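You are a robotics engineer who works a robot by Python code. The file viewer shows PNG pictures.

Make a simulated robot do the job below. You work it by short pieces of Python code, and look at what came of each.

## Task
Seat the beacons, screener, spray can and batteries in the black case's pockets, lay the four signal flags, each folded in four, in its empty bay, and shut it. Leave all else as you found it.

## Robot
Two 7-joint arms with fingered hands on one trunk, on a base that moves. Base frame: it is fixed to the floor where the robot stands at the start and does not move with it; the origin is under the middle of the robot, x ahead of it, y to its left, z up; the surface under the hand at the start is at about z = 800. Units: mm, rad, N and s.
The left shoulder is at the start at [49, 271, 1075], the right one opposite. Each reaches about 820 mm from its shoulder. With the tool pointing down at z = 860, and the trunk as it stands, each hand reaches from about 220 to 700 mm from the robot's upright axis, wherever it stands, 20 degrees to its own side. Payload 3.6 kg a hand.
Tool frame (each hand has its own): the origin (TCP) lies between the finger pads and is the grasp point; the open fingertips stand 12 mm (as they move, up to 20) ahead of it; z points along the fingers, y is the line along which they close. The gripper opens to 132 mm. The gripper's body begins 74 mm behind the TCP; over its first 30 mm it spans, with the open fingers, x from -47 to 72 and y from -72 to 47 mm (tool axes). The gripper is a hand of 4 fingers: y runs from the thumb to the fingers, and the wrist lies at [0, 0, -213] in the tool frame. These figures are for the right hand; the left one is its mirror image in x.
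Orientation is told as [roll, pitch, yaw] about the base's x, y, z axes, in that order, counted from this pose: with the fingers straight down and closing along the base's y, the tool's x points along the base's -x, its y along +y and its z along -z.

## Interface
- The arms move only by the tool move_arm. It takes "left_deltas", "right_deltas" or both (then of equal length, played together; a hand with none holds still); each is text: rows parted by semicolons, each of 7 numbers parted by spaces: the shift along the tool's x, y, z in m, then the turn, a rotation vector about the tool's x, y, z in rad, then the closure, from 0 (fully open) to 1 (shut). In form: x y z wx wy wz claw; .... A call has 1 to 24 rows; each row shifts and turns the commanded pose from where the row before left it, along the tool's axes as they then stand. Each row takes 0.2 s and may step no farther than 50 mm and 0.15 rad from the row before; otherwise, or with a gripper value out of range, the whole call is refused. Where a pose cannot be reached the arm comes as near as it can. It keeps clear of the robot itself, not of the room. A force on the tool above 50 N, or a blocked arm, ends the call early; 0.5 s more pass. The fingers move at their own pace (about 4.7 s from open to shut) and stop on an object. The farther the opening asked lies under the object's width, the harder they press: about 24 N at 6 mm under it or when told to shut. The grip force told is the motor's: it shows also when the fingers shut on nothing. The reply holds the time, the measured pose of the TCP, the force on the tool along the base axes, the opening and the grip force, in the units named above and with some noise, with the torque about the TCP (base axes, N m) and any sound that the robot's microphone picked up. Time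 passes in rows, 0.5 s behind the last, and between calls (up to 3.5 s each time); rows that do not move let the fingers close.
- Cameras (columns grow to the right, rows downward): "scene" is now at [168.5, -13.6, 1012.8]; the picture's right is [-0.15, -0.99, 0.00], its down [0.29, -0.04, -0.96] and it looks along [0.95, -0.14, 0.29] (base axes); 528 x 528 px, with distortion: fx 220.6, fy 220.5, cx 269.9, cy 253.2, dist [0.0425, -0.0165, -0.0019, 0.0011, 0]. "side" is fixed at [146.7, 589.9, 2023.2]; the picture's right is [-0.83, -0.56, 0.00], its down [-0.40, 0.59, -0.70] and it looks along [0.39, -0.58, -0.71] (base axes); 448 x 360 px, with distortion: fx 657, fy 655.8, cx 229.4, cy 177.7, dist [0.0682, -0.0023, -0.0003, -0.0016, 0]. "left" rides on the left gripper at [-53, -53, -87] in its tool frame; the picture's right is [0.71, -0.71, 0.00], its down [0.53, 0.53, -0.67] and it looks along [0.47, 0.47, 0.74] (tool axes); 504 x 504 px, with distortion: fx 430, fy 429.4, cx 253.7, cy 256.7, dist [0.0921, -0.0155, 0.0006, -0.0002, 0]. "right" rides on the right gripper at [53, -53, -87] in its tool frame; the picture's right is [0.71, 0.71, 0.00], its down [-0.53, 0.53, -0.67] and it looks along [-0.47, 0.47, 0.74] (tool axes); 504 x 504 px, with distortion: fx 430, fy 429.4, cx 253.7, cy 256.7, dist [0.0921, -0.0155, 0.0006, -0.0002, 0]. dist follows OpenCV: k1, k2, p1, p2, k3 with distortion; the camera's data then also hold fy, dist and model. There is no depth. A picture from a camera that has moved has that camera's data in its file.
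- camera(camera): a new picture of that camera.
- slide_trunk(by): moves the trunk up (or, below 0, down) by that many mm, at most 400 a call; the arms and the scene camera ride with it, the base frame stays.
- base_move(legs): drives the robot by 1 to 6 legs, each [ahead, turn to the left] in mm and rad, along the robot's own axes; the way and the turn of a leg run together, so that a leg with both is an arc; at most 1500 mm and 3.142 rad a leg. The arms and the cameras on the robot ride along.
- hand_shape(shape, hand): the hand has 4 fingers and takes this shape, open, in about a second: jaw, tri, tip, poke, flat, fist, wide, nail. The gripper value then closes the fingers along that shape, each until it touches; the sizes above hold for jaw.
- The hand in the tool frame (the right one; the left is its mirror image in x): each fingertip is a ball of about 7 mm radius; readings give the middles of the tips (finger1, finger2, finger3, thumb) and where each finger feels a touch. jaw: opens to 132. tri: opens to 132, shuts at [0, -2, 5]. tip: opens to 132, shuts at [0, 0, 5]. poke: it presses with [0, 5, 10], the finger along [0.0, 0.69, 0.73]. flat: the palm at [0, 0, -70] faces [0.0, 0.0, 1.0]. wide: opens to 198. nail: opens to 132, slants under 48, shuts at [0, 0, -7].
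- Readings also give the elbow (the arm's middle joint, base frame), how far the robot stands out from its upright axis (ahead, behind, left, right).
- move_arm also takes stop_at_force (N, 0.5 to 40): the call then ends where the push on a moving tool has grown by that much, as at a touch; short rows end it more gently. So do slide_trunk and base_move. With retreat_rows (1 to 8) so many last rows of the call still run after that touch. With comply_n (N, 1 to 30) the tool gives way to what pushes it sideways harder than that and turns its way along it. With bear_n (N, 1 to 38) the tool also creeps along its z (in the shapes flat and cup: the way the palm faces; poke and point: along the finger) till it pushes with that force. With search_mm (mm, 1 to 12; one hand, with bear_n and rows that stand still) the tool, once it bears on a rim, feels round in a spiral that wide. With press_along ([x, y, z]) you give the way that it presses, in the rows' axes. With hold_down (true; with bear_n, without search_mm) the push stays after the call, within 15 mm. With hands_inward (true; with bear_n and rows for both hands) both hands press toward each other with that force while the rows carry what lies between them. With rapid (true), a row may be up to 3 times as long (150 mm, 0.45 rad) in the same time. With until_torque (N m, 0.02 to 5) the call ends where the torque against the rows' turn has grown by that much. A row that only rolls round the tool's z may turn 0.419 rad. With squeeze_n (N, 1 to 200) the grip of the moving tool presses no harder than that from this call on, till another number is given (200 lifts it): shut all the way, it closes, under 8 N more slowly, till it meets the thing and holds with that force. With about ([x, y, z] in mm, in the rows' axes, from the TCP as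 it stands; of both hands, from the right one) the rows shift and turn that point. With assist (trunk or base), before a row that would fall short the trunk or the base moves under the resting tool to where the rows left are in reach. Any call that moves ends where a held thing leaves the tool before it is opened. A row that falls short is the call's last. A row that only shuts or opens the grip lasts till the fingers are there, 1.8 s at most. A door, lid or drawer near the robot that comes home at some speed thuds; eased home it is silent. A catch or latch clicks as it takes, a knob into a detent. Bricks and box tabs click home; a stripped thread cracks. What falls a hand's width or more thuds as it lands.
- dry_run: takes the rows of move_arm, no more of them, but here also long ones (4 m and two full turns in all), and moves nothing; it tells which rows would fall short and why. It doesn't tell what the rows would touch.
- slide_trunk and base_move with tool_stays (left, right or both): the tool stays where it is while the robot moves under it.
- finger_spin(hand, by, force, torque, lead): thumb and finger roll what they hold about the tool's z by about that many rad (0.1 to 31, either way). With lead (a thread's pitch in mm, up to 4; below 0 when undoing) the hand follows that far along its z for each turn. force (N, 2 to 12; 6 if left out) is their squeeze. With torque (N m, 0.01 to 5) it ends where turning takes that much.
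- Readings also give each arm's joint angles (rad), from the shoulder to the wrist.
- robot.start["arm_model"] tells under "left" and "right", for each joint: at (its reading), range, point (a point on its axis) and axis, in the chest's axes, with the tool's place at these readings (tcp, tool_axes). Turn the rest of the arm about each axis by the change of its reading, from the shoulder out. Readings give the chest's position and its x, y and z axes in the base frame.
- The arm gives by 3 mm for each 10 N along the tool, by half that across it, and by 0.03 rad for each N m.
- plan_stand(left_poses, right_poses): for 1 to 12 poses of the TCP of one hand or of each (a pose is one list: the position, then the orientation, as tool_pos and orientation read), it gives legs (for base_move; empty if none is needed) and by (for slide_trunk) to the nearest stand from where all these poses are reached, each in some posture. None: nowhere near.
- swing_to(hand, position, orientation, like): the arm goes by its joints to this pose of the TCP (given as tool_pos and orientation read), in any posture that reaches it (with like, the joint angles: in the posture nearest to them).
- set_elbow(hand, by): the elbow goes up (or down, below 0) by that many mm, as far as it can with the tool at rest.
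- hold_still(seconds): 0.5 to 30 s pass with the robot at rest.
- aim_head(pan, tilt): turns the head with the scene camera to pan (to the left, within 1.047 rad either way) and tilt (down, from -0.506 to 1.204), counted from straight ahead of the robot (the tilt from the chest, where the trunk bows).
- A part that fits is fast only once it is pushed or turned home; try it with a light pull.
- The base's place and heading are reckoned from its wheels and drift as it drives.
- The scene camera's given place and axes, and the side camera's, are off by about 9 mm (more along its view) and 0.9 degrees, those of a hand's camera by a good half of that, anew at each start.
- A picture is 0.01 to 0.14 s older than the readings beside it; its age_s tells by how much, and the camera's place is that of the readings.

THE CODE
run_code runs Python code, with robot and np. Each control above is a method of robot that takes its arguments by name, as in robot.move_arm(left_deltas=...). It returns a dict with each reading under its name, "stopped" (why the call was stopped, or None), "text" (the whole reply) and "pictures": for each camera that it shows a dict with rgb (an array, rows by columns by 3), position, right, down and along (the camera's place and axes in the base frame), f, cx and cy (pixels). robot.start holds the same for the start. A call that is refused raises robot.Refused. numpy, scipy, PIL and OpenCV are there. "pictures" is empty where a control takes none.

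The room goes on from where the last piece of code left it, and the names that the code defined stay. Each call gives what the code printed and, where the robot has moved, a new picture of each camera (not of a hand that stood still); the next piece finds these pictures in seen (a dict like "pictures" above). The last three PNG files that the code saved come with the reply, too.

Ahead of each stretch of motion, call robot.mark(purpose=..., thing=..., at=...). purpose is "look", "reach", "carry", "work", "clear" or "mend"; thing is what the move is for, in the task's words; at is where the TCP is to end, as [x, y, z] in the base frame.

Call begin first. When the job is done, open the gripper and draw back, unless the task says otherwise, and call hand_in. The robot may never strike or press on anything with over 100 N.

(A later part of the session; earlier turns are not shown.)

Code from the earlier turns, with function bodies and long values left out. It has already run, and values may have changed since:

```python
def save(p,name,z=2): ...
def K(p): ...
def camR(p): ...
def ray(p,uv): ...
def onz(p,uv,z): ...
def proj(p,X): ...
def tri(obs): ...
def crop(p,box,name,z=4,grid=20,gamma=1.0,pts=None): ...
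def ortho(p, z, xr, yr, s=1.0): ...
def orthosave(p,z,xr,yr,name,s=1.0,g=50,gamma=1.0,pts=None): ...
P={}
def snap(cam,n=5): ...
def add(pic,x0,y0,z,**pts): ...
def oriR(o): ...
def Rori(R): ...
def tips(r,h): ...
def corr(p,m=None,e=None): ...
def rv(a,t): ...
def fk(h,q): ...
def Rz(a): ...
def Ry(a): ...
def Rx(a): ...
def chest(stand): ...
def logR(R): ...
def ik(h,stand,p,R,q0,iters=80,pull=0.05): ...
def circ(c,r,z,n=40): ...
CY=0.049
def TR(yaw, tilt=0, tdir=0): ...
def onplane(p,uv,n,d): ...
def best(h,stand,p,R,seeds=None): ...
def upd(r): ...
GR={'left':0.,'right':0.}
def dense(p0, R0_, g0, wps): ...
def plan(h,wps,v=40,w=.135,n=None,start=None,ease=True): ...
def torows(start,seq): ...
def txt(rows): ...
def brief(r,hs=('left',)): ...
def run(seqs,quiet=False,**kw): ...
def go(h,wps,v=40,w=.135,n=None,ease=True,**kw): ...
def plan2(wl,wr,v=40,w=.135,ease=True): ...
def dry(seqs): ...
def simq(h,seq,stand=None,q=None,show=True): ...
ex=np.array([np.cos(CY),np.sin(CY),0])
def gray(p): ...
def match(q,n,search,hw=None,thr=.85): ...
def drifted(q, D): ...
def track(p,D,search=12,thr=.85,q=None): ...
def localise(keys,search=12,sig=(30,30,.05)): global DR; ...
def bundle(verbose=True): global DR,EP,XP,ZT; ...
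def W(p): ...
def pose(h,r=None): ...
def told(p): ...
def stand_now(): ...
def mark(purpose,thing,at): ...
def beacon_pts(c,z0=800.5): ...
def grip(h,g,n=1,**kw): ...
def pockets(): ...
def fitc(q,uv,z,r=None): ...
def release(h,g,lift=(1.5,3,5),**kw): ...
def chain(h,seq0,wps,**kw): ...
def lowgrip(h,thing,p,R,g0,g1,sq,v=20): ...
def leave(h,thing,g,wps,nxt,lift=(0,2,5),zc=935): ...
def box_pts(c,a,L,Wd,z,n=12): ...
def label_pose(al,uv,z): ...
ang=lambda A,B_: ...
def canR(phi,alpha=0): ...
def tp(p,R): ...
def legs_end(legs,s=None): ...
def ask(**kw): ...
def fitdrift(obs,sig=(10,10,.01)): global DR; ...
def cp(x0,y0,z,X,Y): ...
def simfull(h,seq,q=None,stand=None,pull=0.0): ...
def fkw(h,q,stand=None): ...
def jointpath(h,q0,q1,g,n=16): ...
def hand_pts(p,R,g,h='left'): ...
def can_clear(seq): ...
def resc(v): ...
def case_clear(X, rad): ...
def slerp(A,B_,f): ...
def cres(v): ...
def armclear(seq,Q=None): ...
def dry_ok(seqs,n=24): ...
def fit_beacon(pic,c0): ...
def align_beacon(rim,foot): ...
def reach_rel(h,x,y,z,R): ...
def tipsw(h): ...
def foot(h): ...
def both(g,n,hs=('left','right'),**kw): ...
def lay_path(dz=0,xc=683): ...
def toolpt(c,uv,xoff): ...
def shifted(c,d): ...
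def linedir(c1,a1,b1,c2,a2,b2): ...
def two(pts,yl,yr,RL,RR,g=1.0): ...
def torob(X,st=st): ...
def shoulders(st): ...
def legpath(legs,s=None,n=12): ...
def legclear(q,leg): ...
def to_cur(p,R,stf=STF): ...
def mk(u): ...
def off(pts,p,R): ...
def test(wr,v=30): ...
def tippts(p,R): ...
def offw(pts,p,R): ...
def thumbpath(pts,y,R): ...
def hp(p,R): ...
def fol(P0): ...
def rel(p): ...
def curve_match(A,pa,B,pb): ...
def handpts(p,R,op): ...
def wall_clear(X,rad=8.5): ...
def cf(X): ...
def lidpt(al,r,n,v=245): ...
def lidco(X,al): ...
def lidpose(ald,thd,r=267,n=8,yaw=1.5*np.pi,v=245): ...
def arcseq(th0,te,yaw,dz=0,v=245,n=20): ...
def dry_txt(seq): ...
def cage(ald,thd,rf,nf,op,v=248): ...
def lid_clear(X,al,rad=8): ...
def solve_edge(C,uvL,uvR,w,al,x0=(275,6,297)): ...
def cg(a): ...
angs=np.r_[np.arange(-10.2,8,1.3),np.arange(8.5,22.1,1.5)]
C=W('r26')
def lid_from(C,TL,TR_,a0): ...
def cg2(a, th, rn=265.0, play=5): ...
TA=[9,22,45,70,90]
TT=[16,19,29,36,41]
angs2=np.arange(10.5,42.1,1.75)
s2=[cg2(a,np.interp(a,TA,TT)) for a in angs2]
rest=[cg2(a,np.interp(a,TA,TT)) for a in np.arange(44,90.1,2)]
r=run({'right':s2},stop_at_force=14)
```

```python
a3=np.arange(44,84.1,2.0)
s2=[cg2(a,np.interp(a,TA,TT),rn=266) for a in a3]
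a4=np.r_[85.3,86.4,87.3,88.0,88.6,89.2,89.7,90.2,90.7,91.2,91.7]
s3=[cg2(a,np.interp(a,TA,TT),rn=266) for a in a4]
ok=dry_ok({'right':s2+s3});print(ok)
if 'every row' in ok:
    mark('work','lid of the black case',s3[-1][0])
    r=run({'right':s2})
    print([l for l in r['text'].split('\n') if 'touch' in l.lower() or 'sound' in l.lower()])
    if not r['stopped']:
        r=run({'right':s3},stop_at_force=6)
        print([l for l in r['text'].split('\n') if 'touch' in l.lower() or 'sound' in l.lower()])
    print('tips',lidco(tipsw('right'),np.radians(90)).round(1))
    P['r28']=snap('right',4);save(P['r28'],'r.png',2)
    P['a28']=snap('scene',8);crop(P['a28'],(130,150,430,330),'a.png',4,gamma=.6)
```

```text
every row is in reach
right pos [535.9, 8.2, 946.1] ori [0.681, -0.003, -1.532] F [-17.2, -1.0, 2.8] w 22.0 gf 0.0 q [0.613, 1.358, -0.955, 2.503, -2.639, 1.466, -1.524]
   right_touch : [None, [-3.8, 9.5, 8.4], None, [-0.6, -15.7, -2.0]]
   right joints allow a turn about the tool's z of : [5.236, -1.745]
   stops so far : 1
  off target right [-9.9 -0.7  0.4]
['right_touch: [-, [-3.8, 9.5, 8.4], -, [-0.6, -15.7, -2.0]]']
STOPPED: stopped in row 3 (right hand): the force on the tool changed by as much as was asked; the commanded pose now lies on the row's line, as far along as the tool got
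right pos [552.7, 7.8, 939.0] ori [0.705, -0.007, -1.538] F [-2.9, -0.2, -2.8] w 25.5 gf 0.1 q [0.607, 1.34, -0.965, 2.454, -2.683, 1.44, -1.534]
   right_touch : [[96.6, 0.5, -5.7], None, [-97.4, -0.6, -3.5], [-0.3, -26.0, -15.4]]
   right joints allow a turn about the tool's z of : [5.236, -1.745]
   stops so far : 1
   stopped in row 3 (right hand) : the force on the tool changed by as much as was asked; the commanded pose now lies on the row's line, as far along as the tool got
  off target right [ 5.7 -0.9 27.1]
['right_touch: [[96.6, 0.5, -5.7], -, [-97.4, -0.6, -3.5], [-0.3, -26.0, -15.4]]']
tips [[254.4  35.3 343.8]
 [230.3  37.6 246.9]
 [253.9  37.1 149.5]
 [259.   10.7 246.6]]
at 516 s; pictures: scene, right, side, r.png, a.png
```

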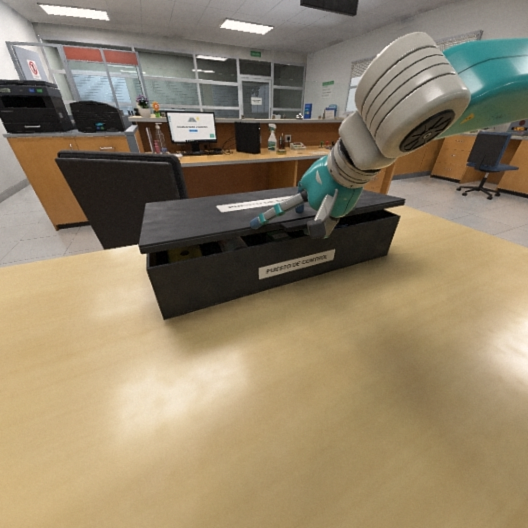

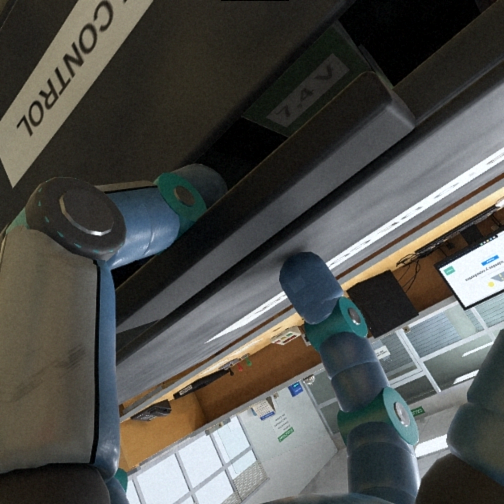

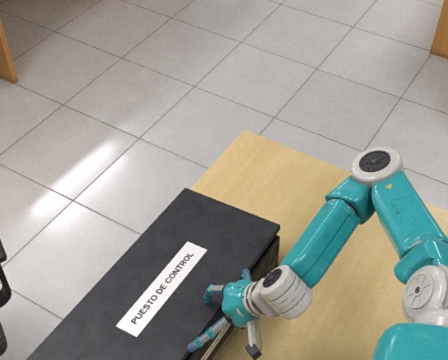

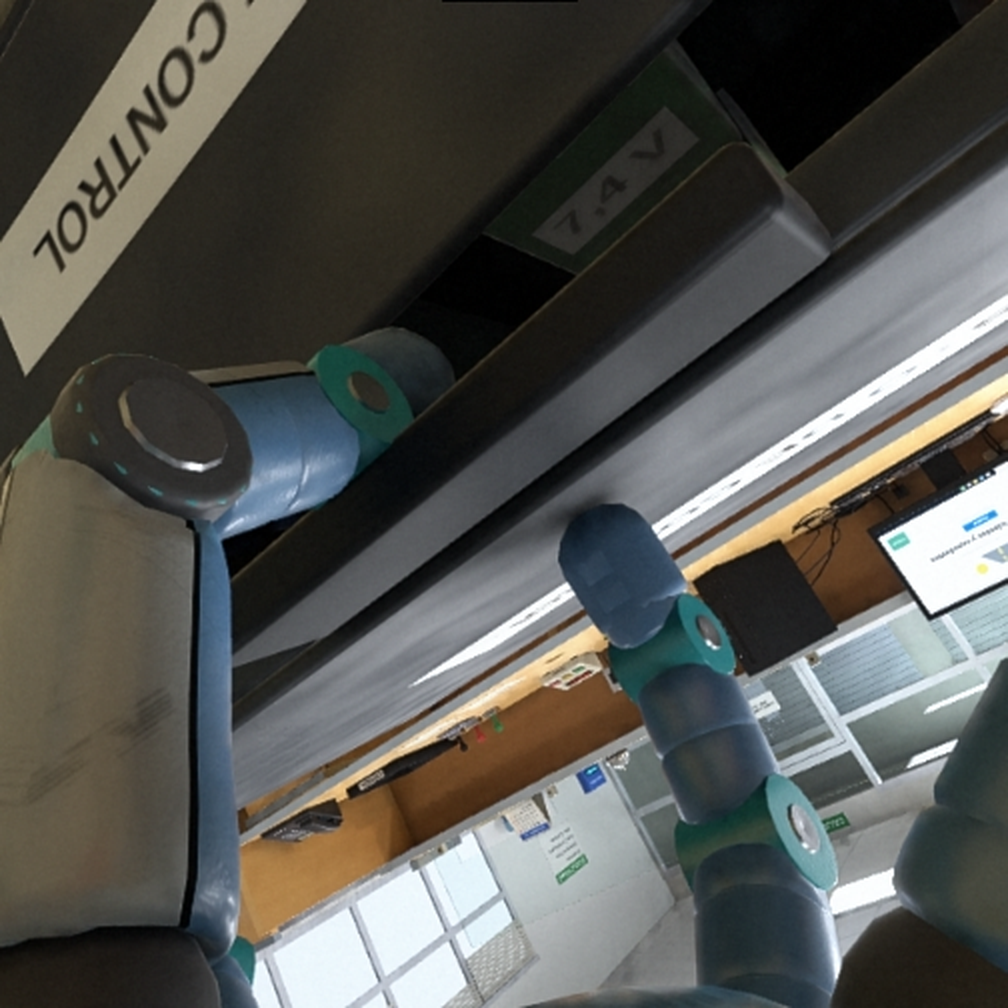

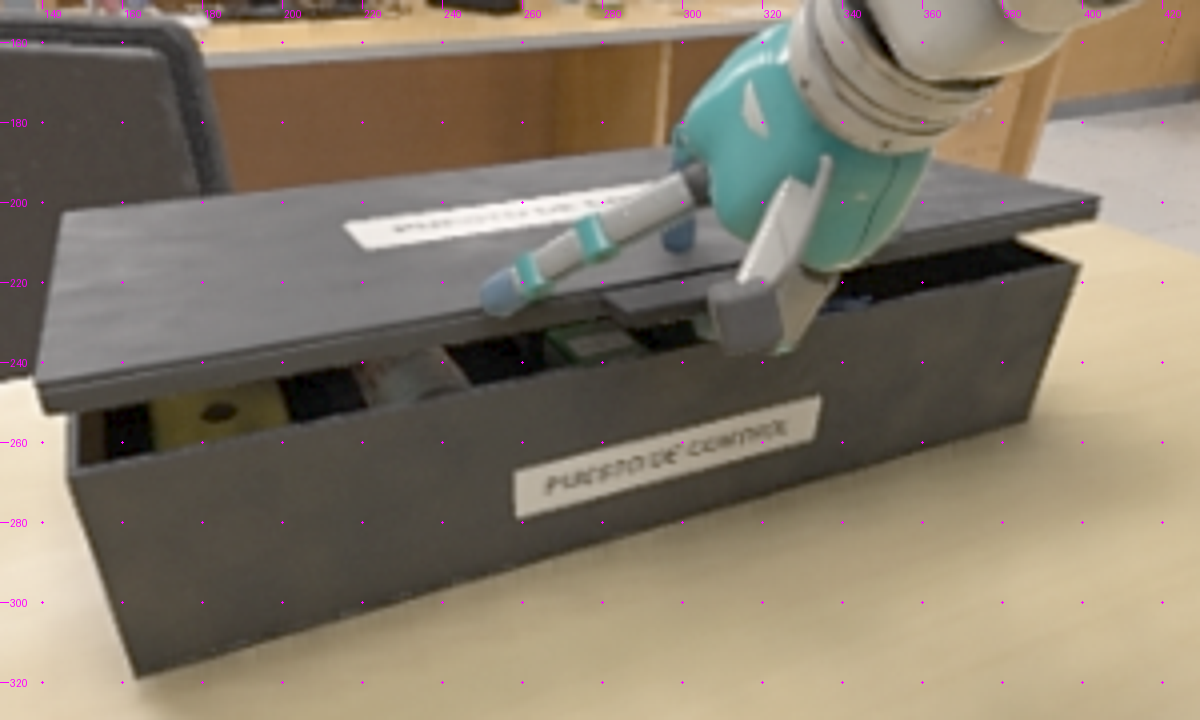

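```python
A=W('a28')
for k in ('FLB','FRB','FRT','FLT'): print(k,np.round(proj(A,XP[k]),1))
p0,R0_=pose('right');g32=1-32/132
seq=[(p0-ex*4+[0,0,-1.5],R0_,GR['right']),(p0-ex*7+[0,0,-4],R0_,g32),(p0-ex*8+[0,0,-7],R0_,g32)]+[(p0-ex*8+[0,0,-z],R0_,g32) for z in (10,13,15.5,18,20,22,24,26,28)]
ok=dry_ok({'right':seq});print(ok)
if 'every row' in ok:
    mark('work','lid of the black case',seq[-1][0])
    r=run({'right':seq},stop_at_force=8)
    print([l for l in r['text'].split('\n') if 'touch' in l.lower() or 'sound' in l.lower()])
    print('tips',lidco(tipsw('right'),np.radians(90)).round(1))
    P['r29']=snap('right',4);save(P['r29'],'r.png',2)
    P['a29']=snap('scene',8);crop(P['a29'],(130,150,430,330),'a.png',4,gamma=.6)
```

```text
FLB [163.5 319.1]
FRB [385.9 254.8]
FRT [399.6 215.5]
FLT [146.4 268.5]
every row is in reach
STOPPED: stopped in row 10 (right hand): the force on the tool changed by as much as was asked; the commanded pose now lies on the row's line, as far along as the tool got
right pos [547.3, 8.3, 923.7] ori [0.716, 0.0, -1.541] F [-0.6, -0.9, 1.9] w 31.5 gf 0.1 q [0.569, 1.316, -0.99, 2.447, -2.759, 1.435, -1.511]
   right_touch : [[96.6, 4.0, -4.3], [0.0, 23.7, 12.8], [-94.5, 4.2, -3.6], None]
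   right joints allow a turn about the tool's z of : [5.061, -2.269]
   stops so far : 1
   stopped in row 10 (right hand) : the force on the tool changed by as much as was asked; the commanded pose now lies on the row's line, as far along as the tool got
  off target right [ 2.6  0.8 12.7]
['right_touch: [[96.6, 4.0, -4.3], [0.0, 23.7, 12.8], [-94.5, 4.2, -3.6], -]']
tips [[257.8  20.9 343. ]
 [230.4  24.4 247.8]
 [258.6  18.8 152.4]
 [266.1  -6.6 247.7]]
at 519 s; pictures: scene, right, side, r.png, a.png
```

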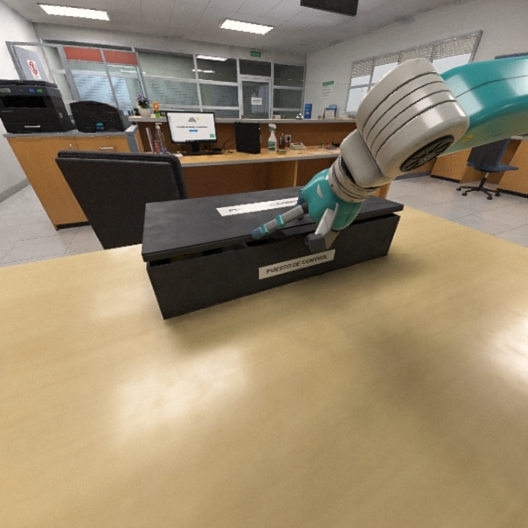

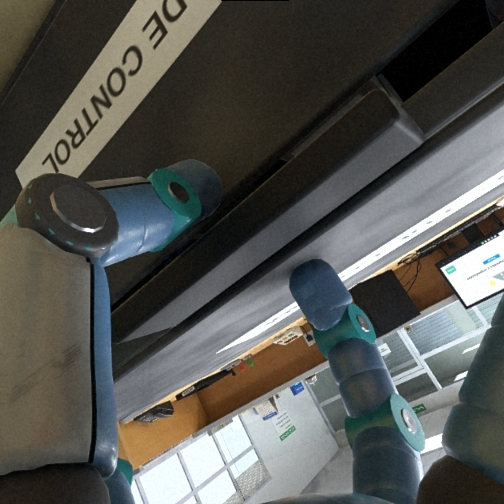

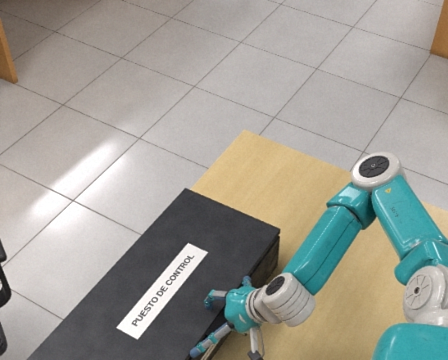

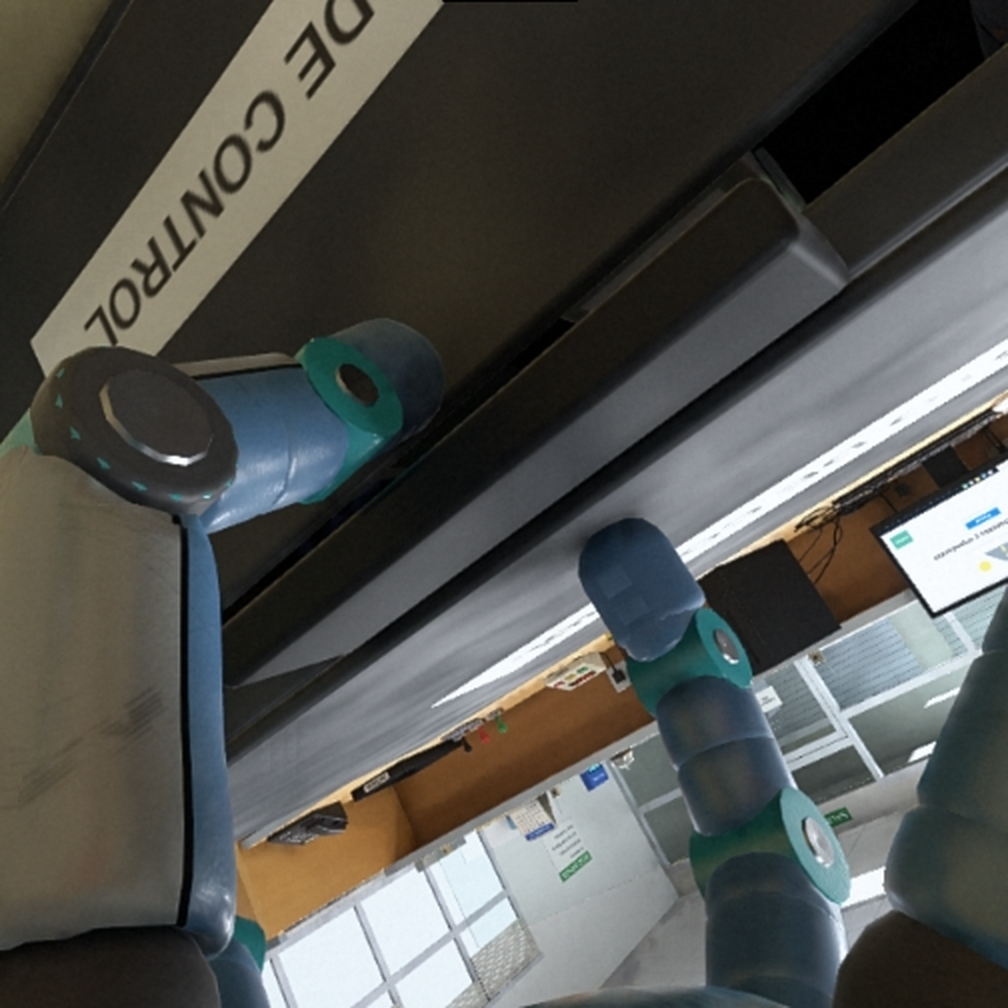

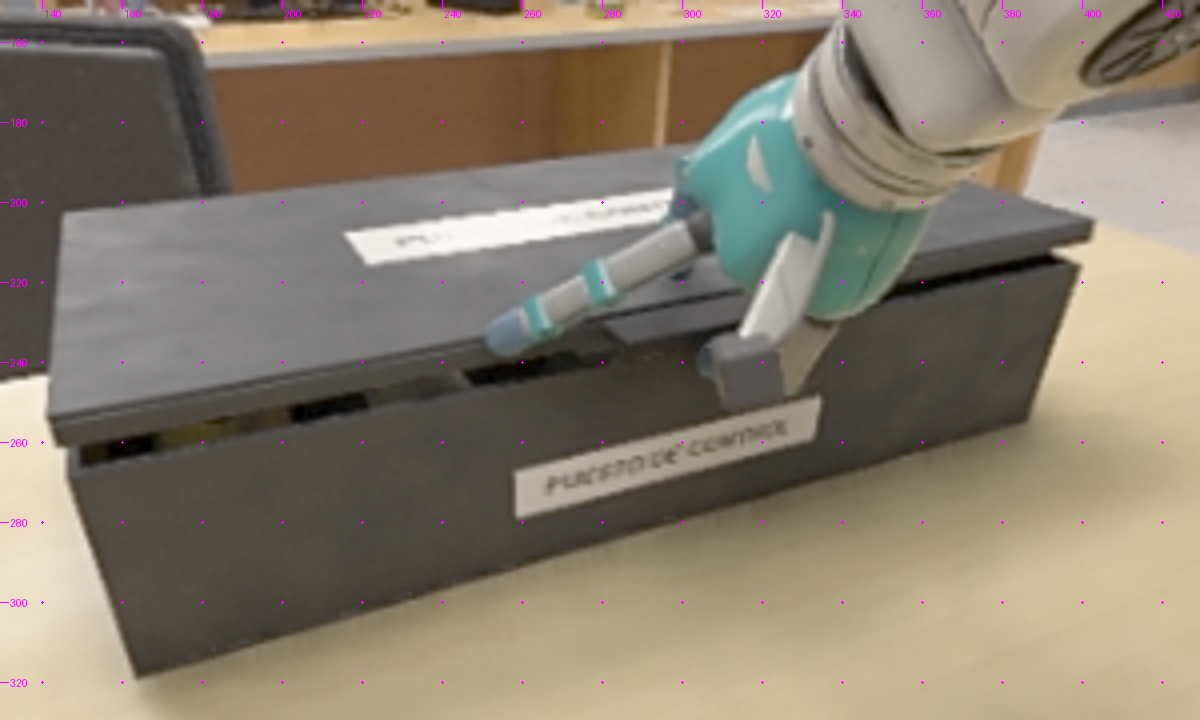

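```python
A=W('a29')
d=XP['FRT']@ex
for n,uv in [('L lid bottom',(144,261)),('L lid top',(141.8,253)),('FLT',(146.4,268.5)),('R lid bottom',(402,209.5)),('R lid top',(403.3,204.3)),('FRT',(399.5,215.5))]:
    print(n,cf(onplane(A,uv,ex,d)))
for k in ('canT','bfarT','bcaseT','b1a','b2FL','dFL','btn'): print(k,cf(XP[k]))
A0_=W('a23');B0=W('s24')
for n,a,b in [('beacon4 top',(258.5,207),(136.5,283)),('beacon3 top',(232.5,210.5),(116,307)),('battery',(264.5,222),(162.5,306)),('battery2',(279.5,235.5),(192.5,321.5))]:
    print(n,cf(tri([(A0_,a),(B0,b)])[0]))
crop(P['a29'],(135,225,285,285),'a.png',8,gamma=.45,grid=10)
```

```text
L lid bottom [ -0.  507.9 918.5]
L lid top [ -0.  507.2 931.4]
FLT [ -0.  508.2 905.9]
R lid bottom [ -0.   -0.7 919.5]
R lid top [ -0.    1.1 931.4]
FRT [ -0.    0.6 905.8]
canT [ -12.2 -292.5  930. ]
bfarT [ 200.8 -305.9  851. ]
bcaseT [225.9 -74.9 853.9]
b1a [-92.9 318.4 846.5]
b2FL [-258.3  302.9  846.6]
dFL [-224.9  197.2  840.8]
btn [-267.9  155.6  840.9]
beacon4 top [192.3 259.1 900.1]
beacon3 top [191.7 326.7 900.8]
battery [117.8 274.  892.5]
battery2 [ 47.  271.9 891.3]
at 519 s; pictures: a.png
```

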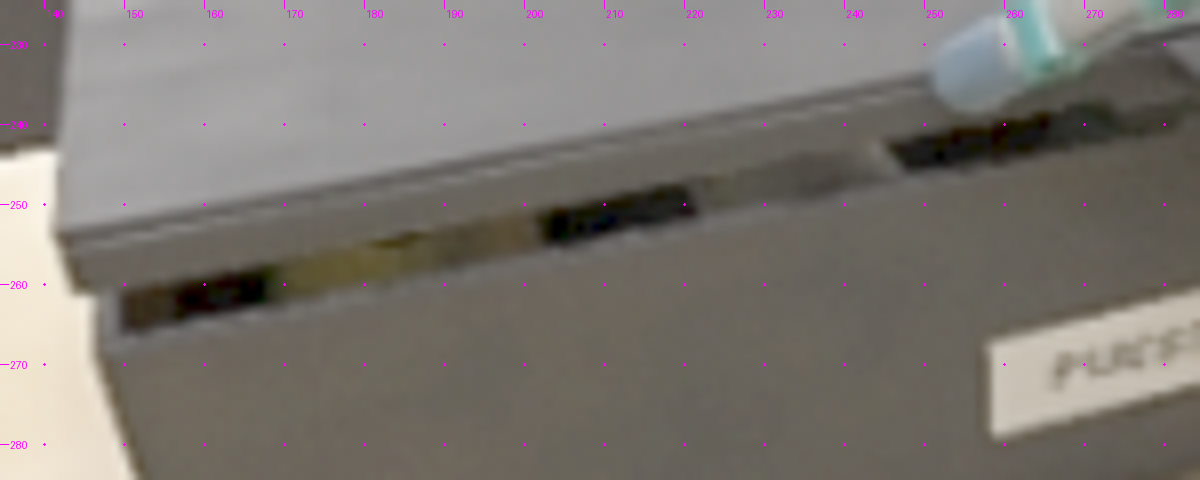

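```python
p0,R0_=pose('right')
seq=[(p0+[0,0,-z],R0_,g32) for z in np.arange(1.5,22.6,1.5)]
ok=dry_ok({'right':seq});print(ok)
if 'every row' in ok:
    mark('work','lid of the black case',p0+[0,0,-13])
    r=run({'right':seq},stop_at_force=28)
    print([l for l in r['text'].split('\n') if 'touch' in l.lower() or 'sound' in l.lower() or 'click' in l.lower()])
    print('tips',lidco(tipsw('right'),np.radians(90)).round(1))
    P['r30']=snap('right',4);save(P['r30'],'r.png',2)
    P['a30']=snap('scene',8);crop(P['a30'],(130,150,430,330),'a.png',4,gamma=.6)
```

```text
every row is in reach
right pos [546.7, 8.8, 913.3] ori [0.751, 0.004, -1.541] F [-5.2, -4.1, 23.6] w 32.9 gf 0.0 q [0.534, 1.292, -1.014, 2.429, -2.854, 1.424, -1.496]
   right_touch : [None, [0.1, 23.9, 13.4], [-94.7, 3.5, -4.8], None]
   right joints allow a turn about the tool's z of : [4.887, -1.92]
   heard : click
   stops so far : 1
  off target right [-0.6  0.5 12.1]
['right_touch: [-, [0.1, 23.9, 13.4], [-94.7, 3.5, -4.8], -]', 'heard: click']
tips [[258.6  10.7 343.5]
 [230.7  15.8 248.2]
 [259.4   7.8 152.9]
 [266.  -17.4 248.3]]
at 522 s; pictures: scene, right, side, r.png, a.png
```

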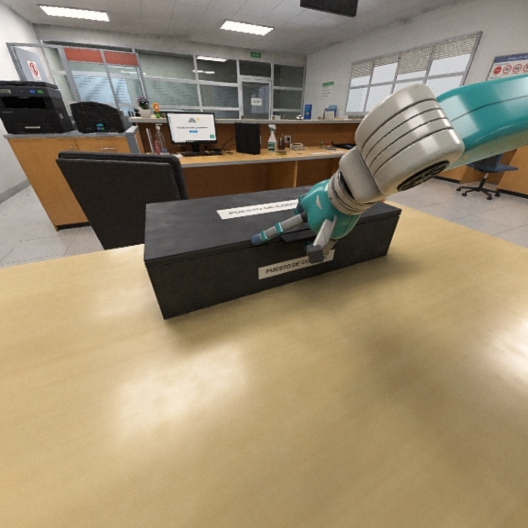

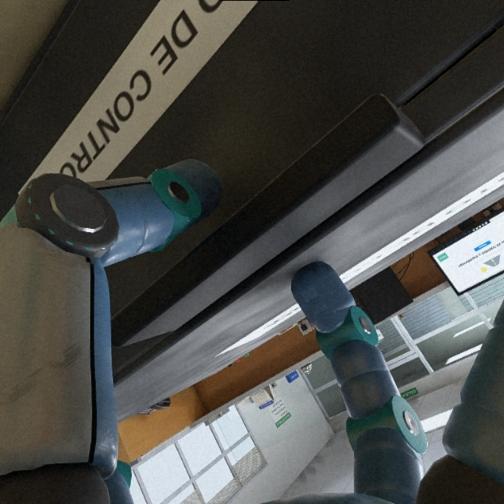

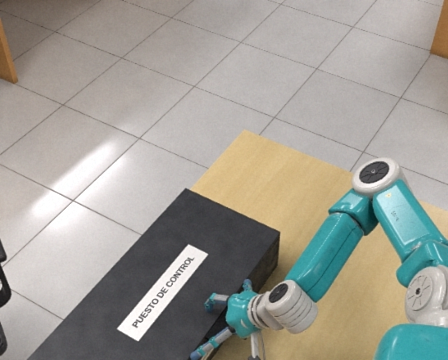

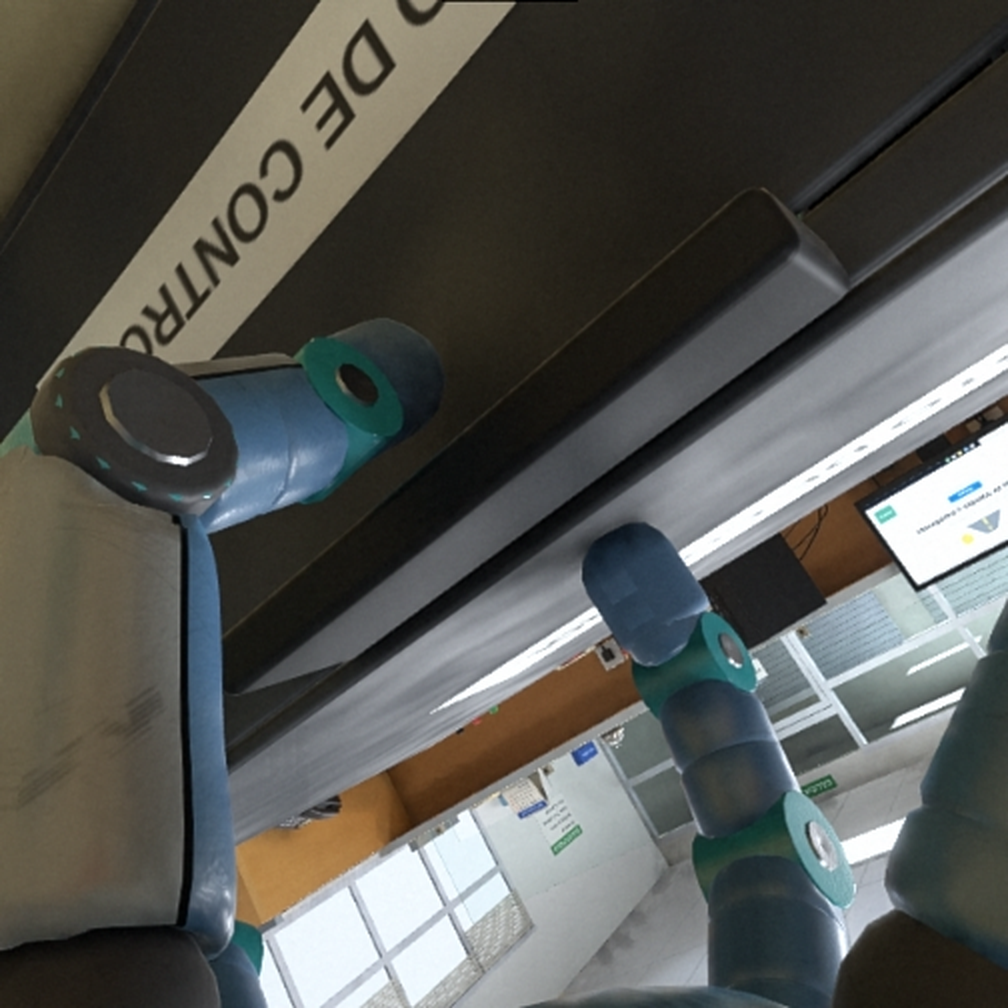

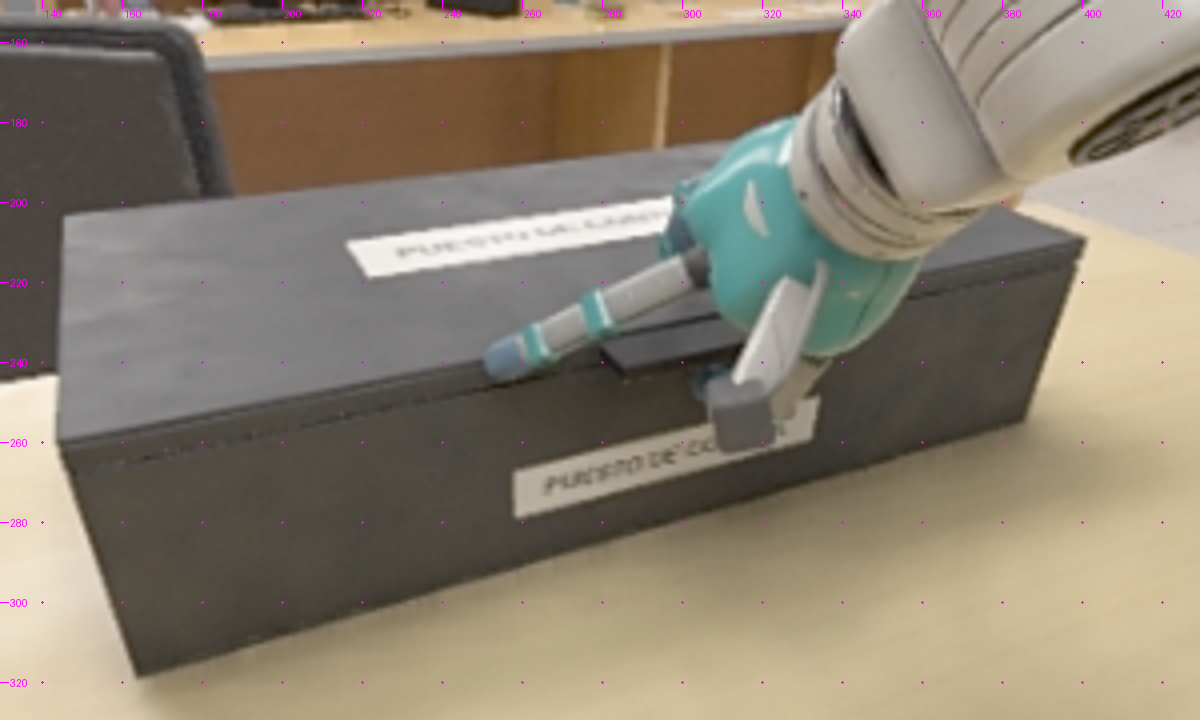

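```python
p0,R0_=pose('right')
Rc=TR(1.5*np.pi+CY,0.715,CY)           # commanded attitude before the press
pc=seq[-1][0];Rcmd=seq[-1][1]          # commanded pose now
g64=1-64/132
un=[(pc+[0,0,6],Rcmd,1-38/132),(pc+[0,0,11],Rcmd,1-44/132),(pc+[-1,0,14],Rcmd,1-50/132),(pc+[-3,0,16],Rcmd,1-56/132),(pc+[-6,0,17],Rcmd,1-61/132)]
wps=[(pc+[-26,0,26],TR(1.5*np.pi+CY,0.52,CY),1-75/132,10),(pc+[-52,-10,75],TR(1.5*np.pi+CY,0.25,CY),1-100/132,25),(np.array([455,-20,1040.]),TR(1.5*np.pi+CY,0.0,CY),0.0,0)]
s2=chain('right',un,wps,v=12,w=.06)
rows=torows((pc,Rcmd),s2);print(len(rows))
print(robot.dry_run(right_deltas=txt(rows))['text'].split('\n')[0])
def shut_clear(X,rad=8):
    c=lidco(X,np.pi/2);r_,n_,v_=c.T
    def box(r0,r1,n0,n1,v0,v1):
        return np.sqrt(np.maximum(np.maximum(r0-r_,r_-r1),0)**2+np.maximum(np.maximum(n0-n_,n_-n1),0)**2+np.maximum(np.maximum(v0-v_,v_-v1),0)**2)-rad
    return np.minimum(box(0,251,-110,9,0,508),box(251,275,-4,6,209,299))
for p,R,g in s2:
    c=shut_clear(handpts(p,R,132*(1-g)));print(p.round(),round(132*(1-g)),c.min().round(1),c.argmin(),c[[7,12,13]].round())
```

```text
21
every row is in reach
[548.  14. 907.] 38 -7.0 6 [10. 18. 37.]
[548.  14. 912.] 44 -1.8 0 [ 9. 17. 38.]
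[547.  14. 915.] 50 -0.6 0 [ 8. 18. 40.]
[545.  14. 917.] 56 2.0 0 [ 8. 21. 43.]
[542.  14. 918.] 61 5.1 0 [11. 26. 47.]
[539.  14. 920.] 63 8.7 0 [12. 29. 51.]
[533.  14. 922.] 68 14.7 6 [18. 36. 58.]
[527.  14. 925.] 72 16.4 6 [26. 45. 66.]
[521.  13. 930.] 77 20.4 6 [34. 54. 74.]
[515.  11. 941.] 82 29.2 6 [44. 63. 84.]
[510.   9. 951.] 87 38.0 6 [54. 74. 95.]
[504.   7. 961.] 92 46.4 6 [ 66.  86. 107.]
[498.   4. 972.] 98 54.6 6 [ 79.  99. 120.]
[493.   2. 981.] 103 62.6 6 [ 93. 112. 133.]
[486.  -2. 991.] 108 70.4 6 [107. 126. 146.]
[ 480.   -5. 1001.] 112 78.3 6 [120. 140. 159.]
[ 474.   -9. 1010.] 117 86.1 6 [135. 154. 172.]
[ 468.  -12. 1020.] 122 93.9 6 [149. 168. 185.]
[ 462.  -16. 1029.] 127 101.5 6 [163. 183. 199.]
[ 457.  -19. 1037.] 130 107.2 6 [174. 194. 209.]
[ 455.  -20. 1040.] 132 109.8 6 [179. 199. 213.]
at 522 s; pictures: scene, side
```

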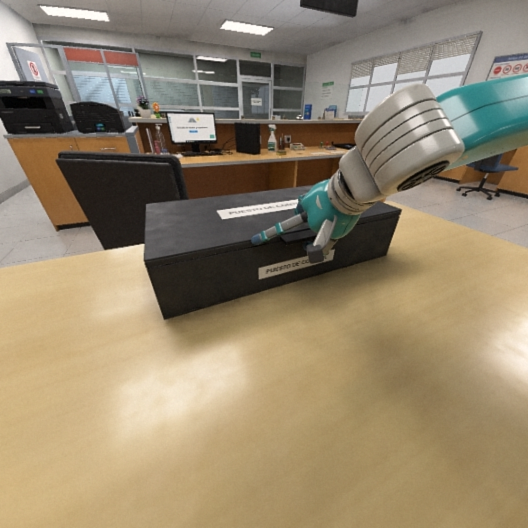

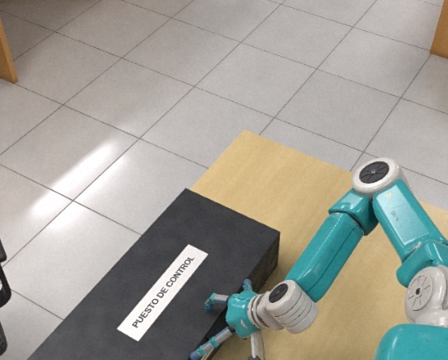

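```python
mark('clear','lid of the black case',[455,-20,1040])
r=upd(robot.move_arm(right_deltas=txt(rows)));GR['right']=0.0
brief(r,('left','right'));print([l for l in r['text'].split('\n') if 'touch' in l.lower() or 'heard' in l.lower()])
P['a31']=snap('scene',12);crop(P['a31'],(130,150,430,330),'a.png',4,gamma=.55)
P['s31']=snap('side',8);save(P['s31'],'s.png',2)
A=W('a31')
for k in ('FLB','FRB','FRT','FLT'): print(k,np.round(proj(A,XP[k]),1))
```

```text
left pos [337.6, 686.9, 910.2] ori [0.0, 0.005, -1.548] F [0.3, -0.1, -0.4] w 131.6 gf 0.0 q [0.89, 1.312, -1.054, 1.95, 1.41, -1.389, 0.536]
right pos [455.5, -24.2, 1039.2] ori [-0.004, -0.004, -1.527] F [-0.4, 0.3, 0.2] w 131.9 gf 0.1 q [0.86, 1.627, -0.695, 2.4, -1.396, 1.552, -1.848]
   right joints allow a turn about the tool's z of : [4.712, -1.047]
   stops so far : 1
[]
FLB [163.6 319.1]
FRB [386.1 254.8]
FRT [399.8 215.5]
FLT [146.5 268.6]
at 528 s; pictures: scene, right, side, a.png, s.png
```

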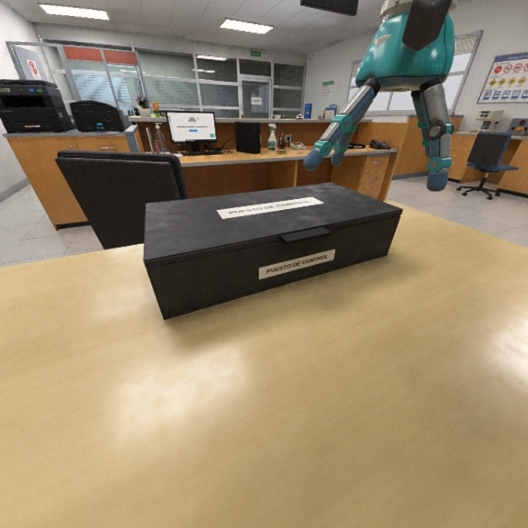

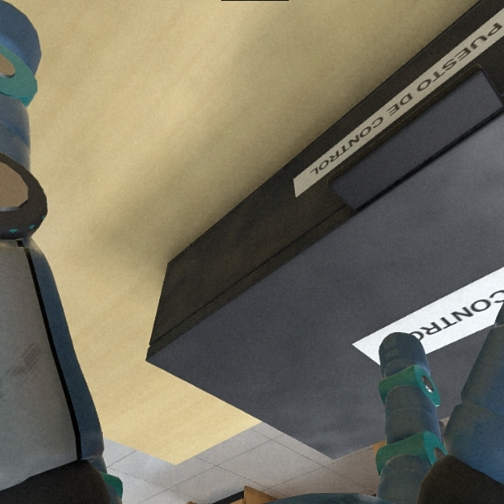

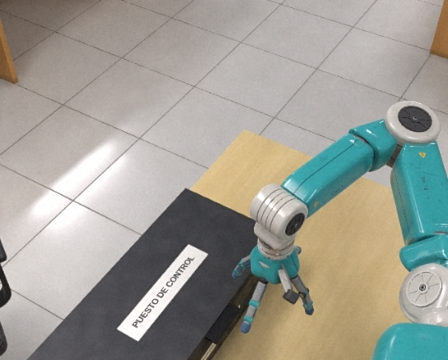

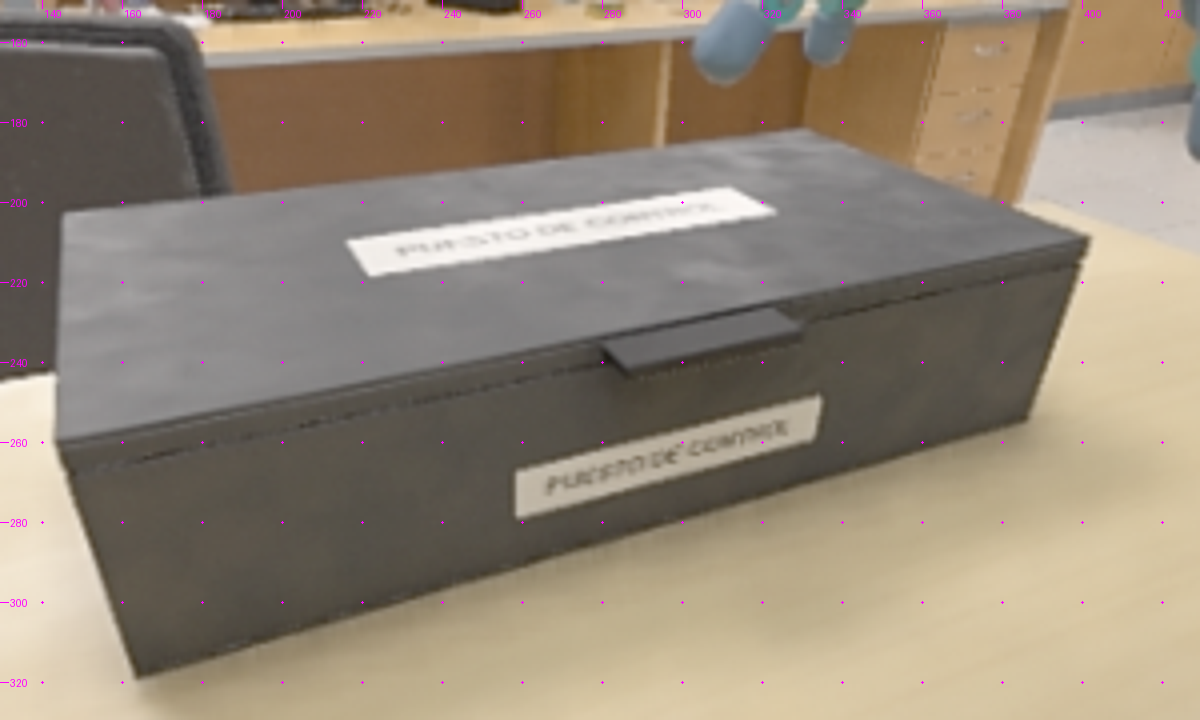

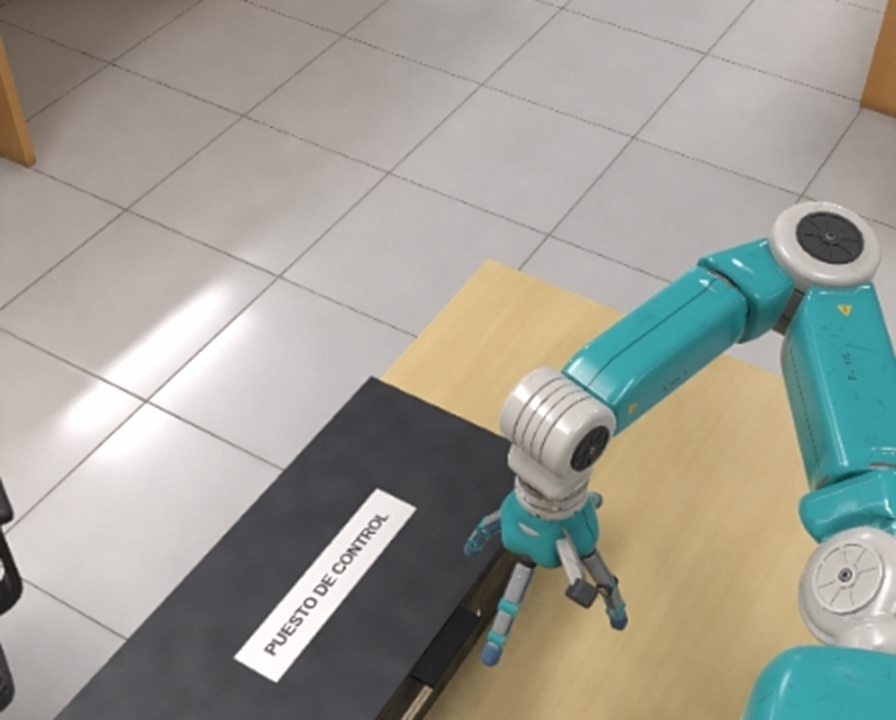

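Request:
hand_in()

```text
Handed in.
```

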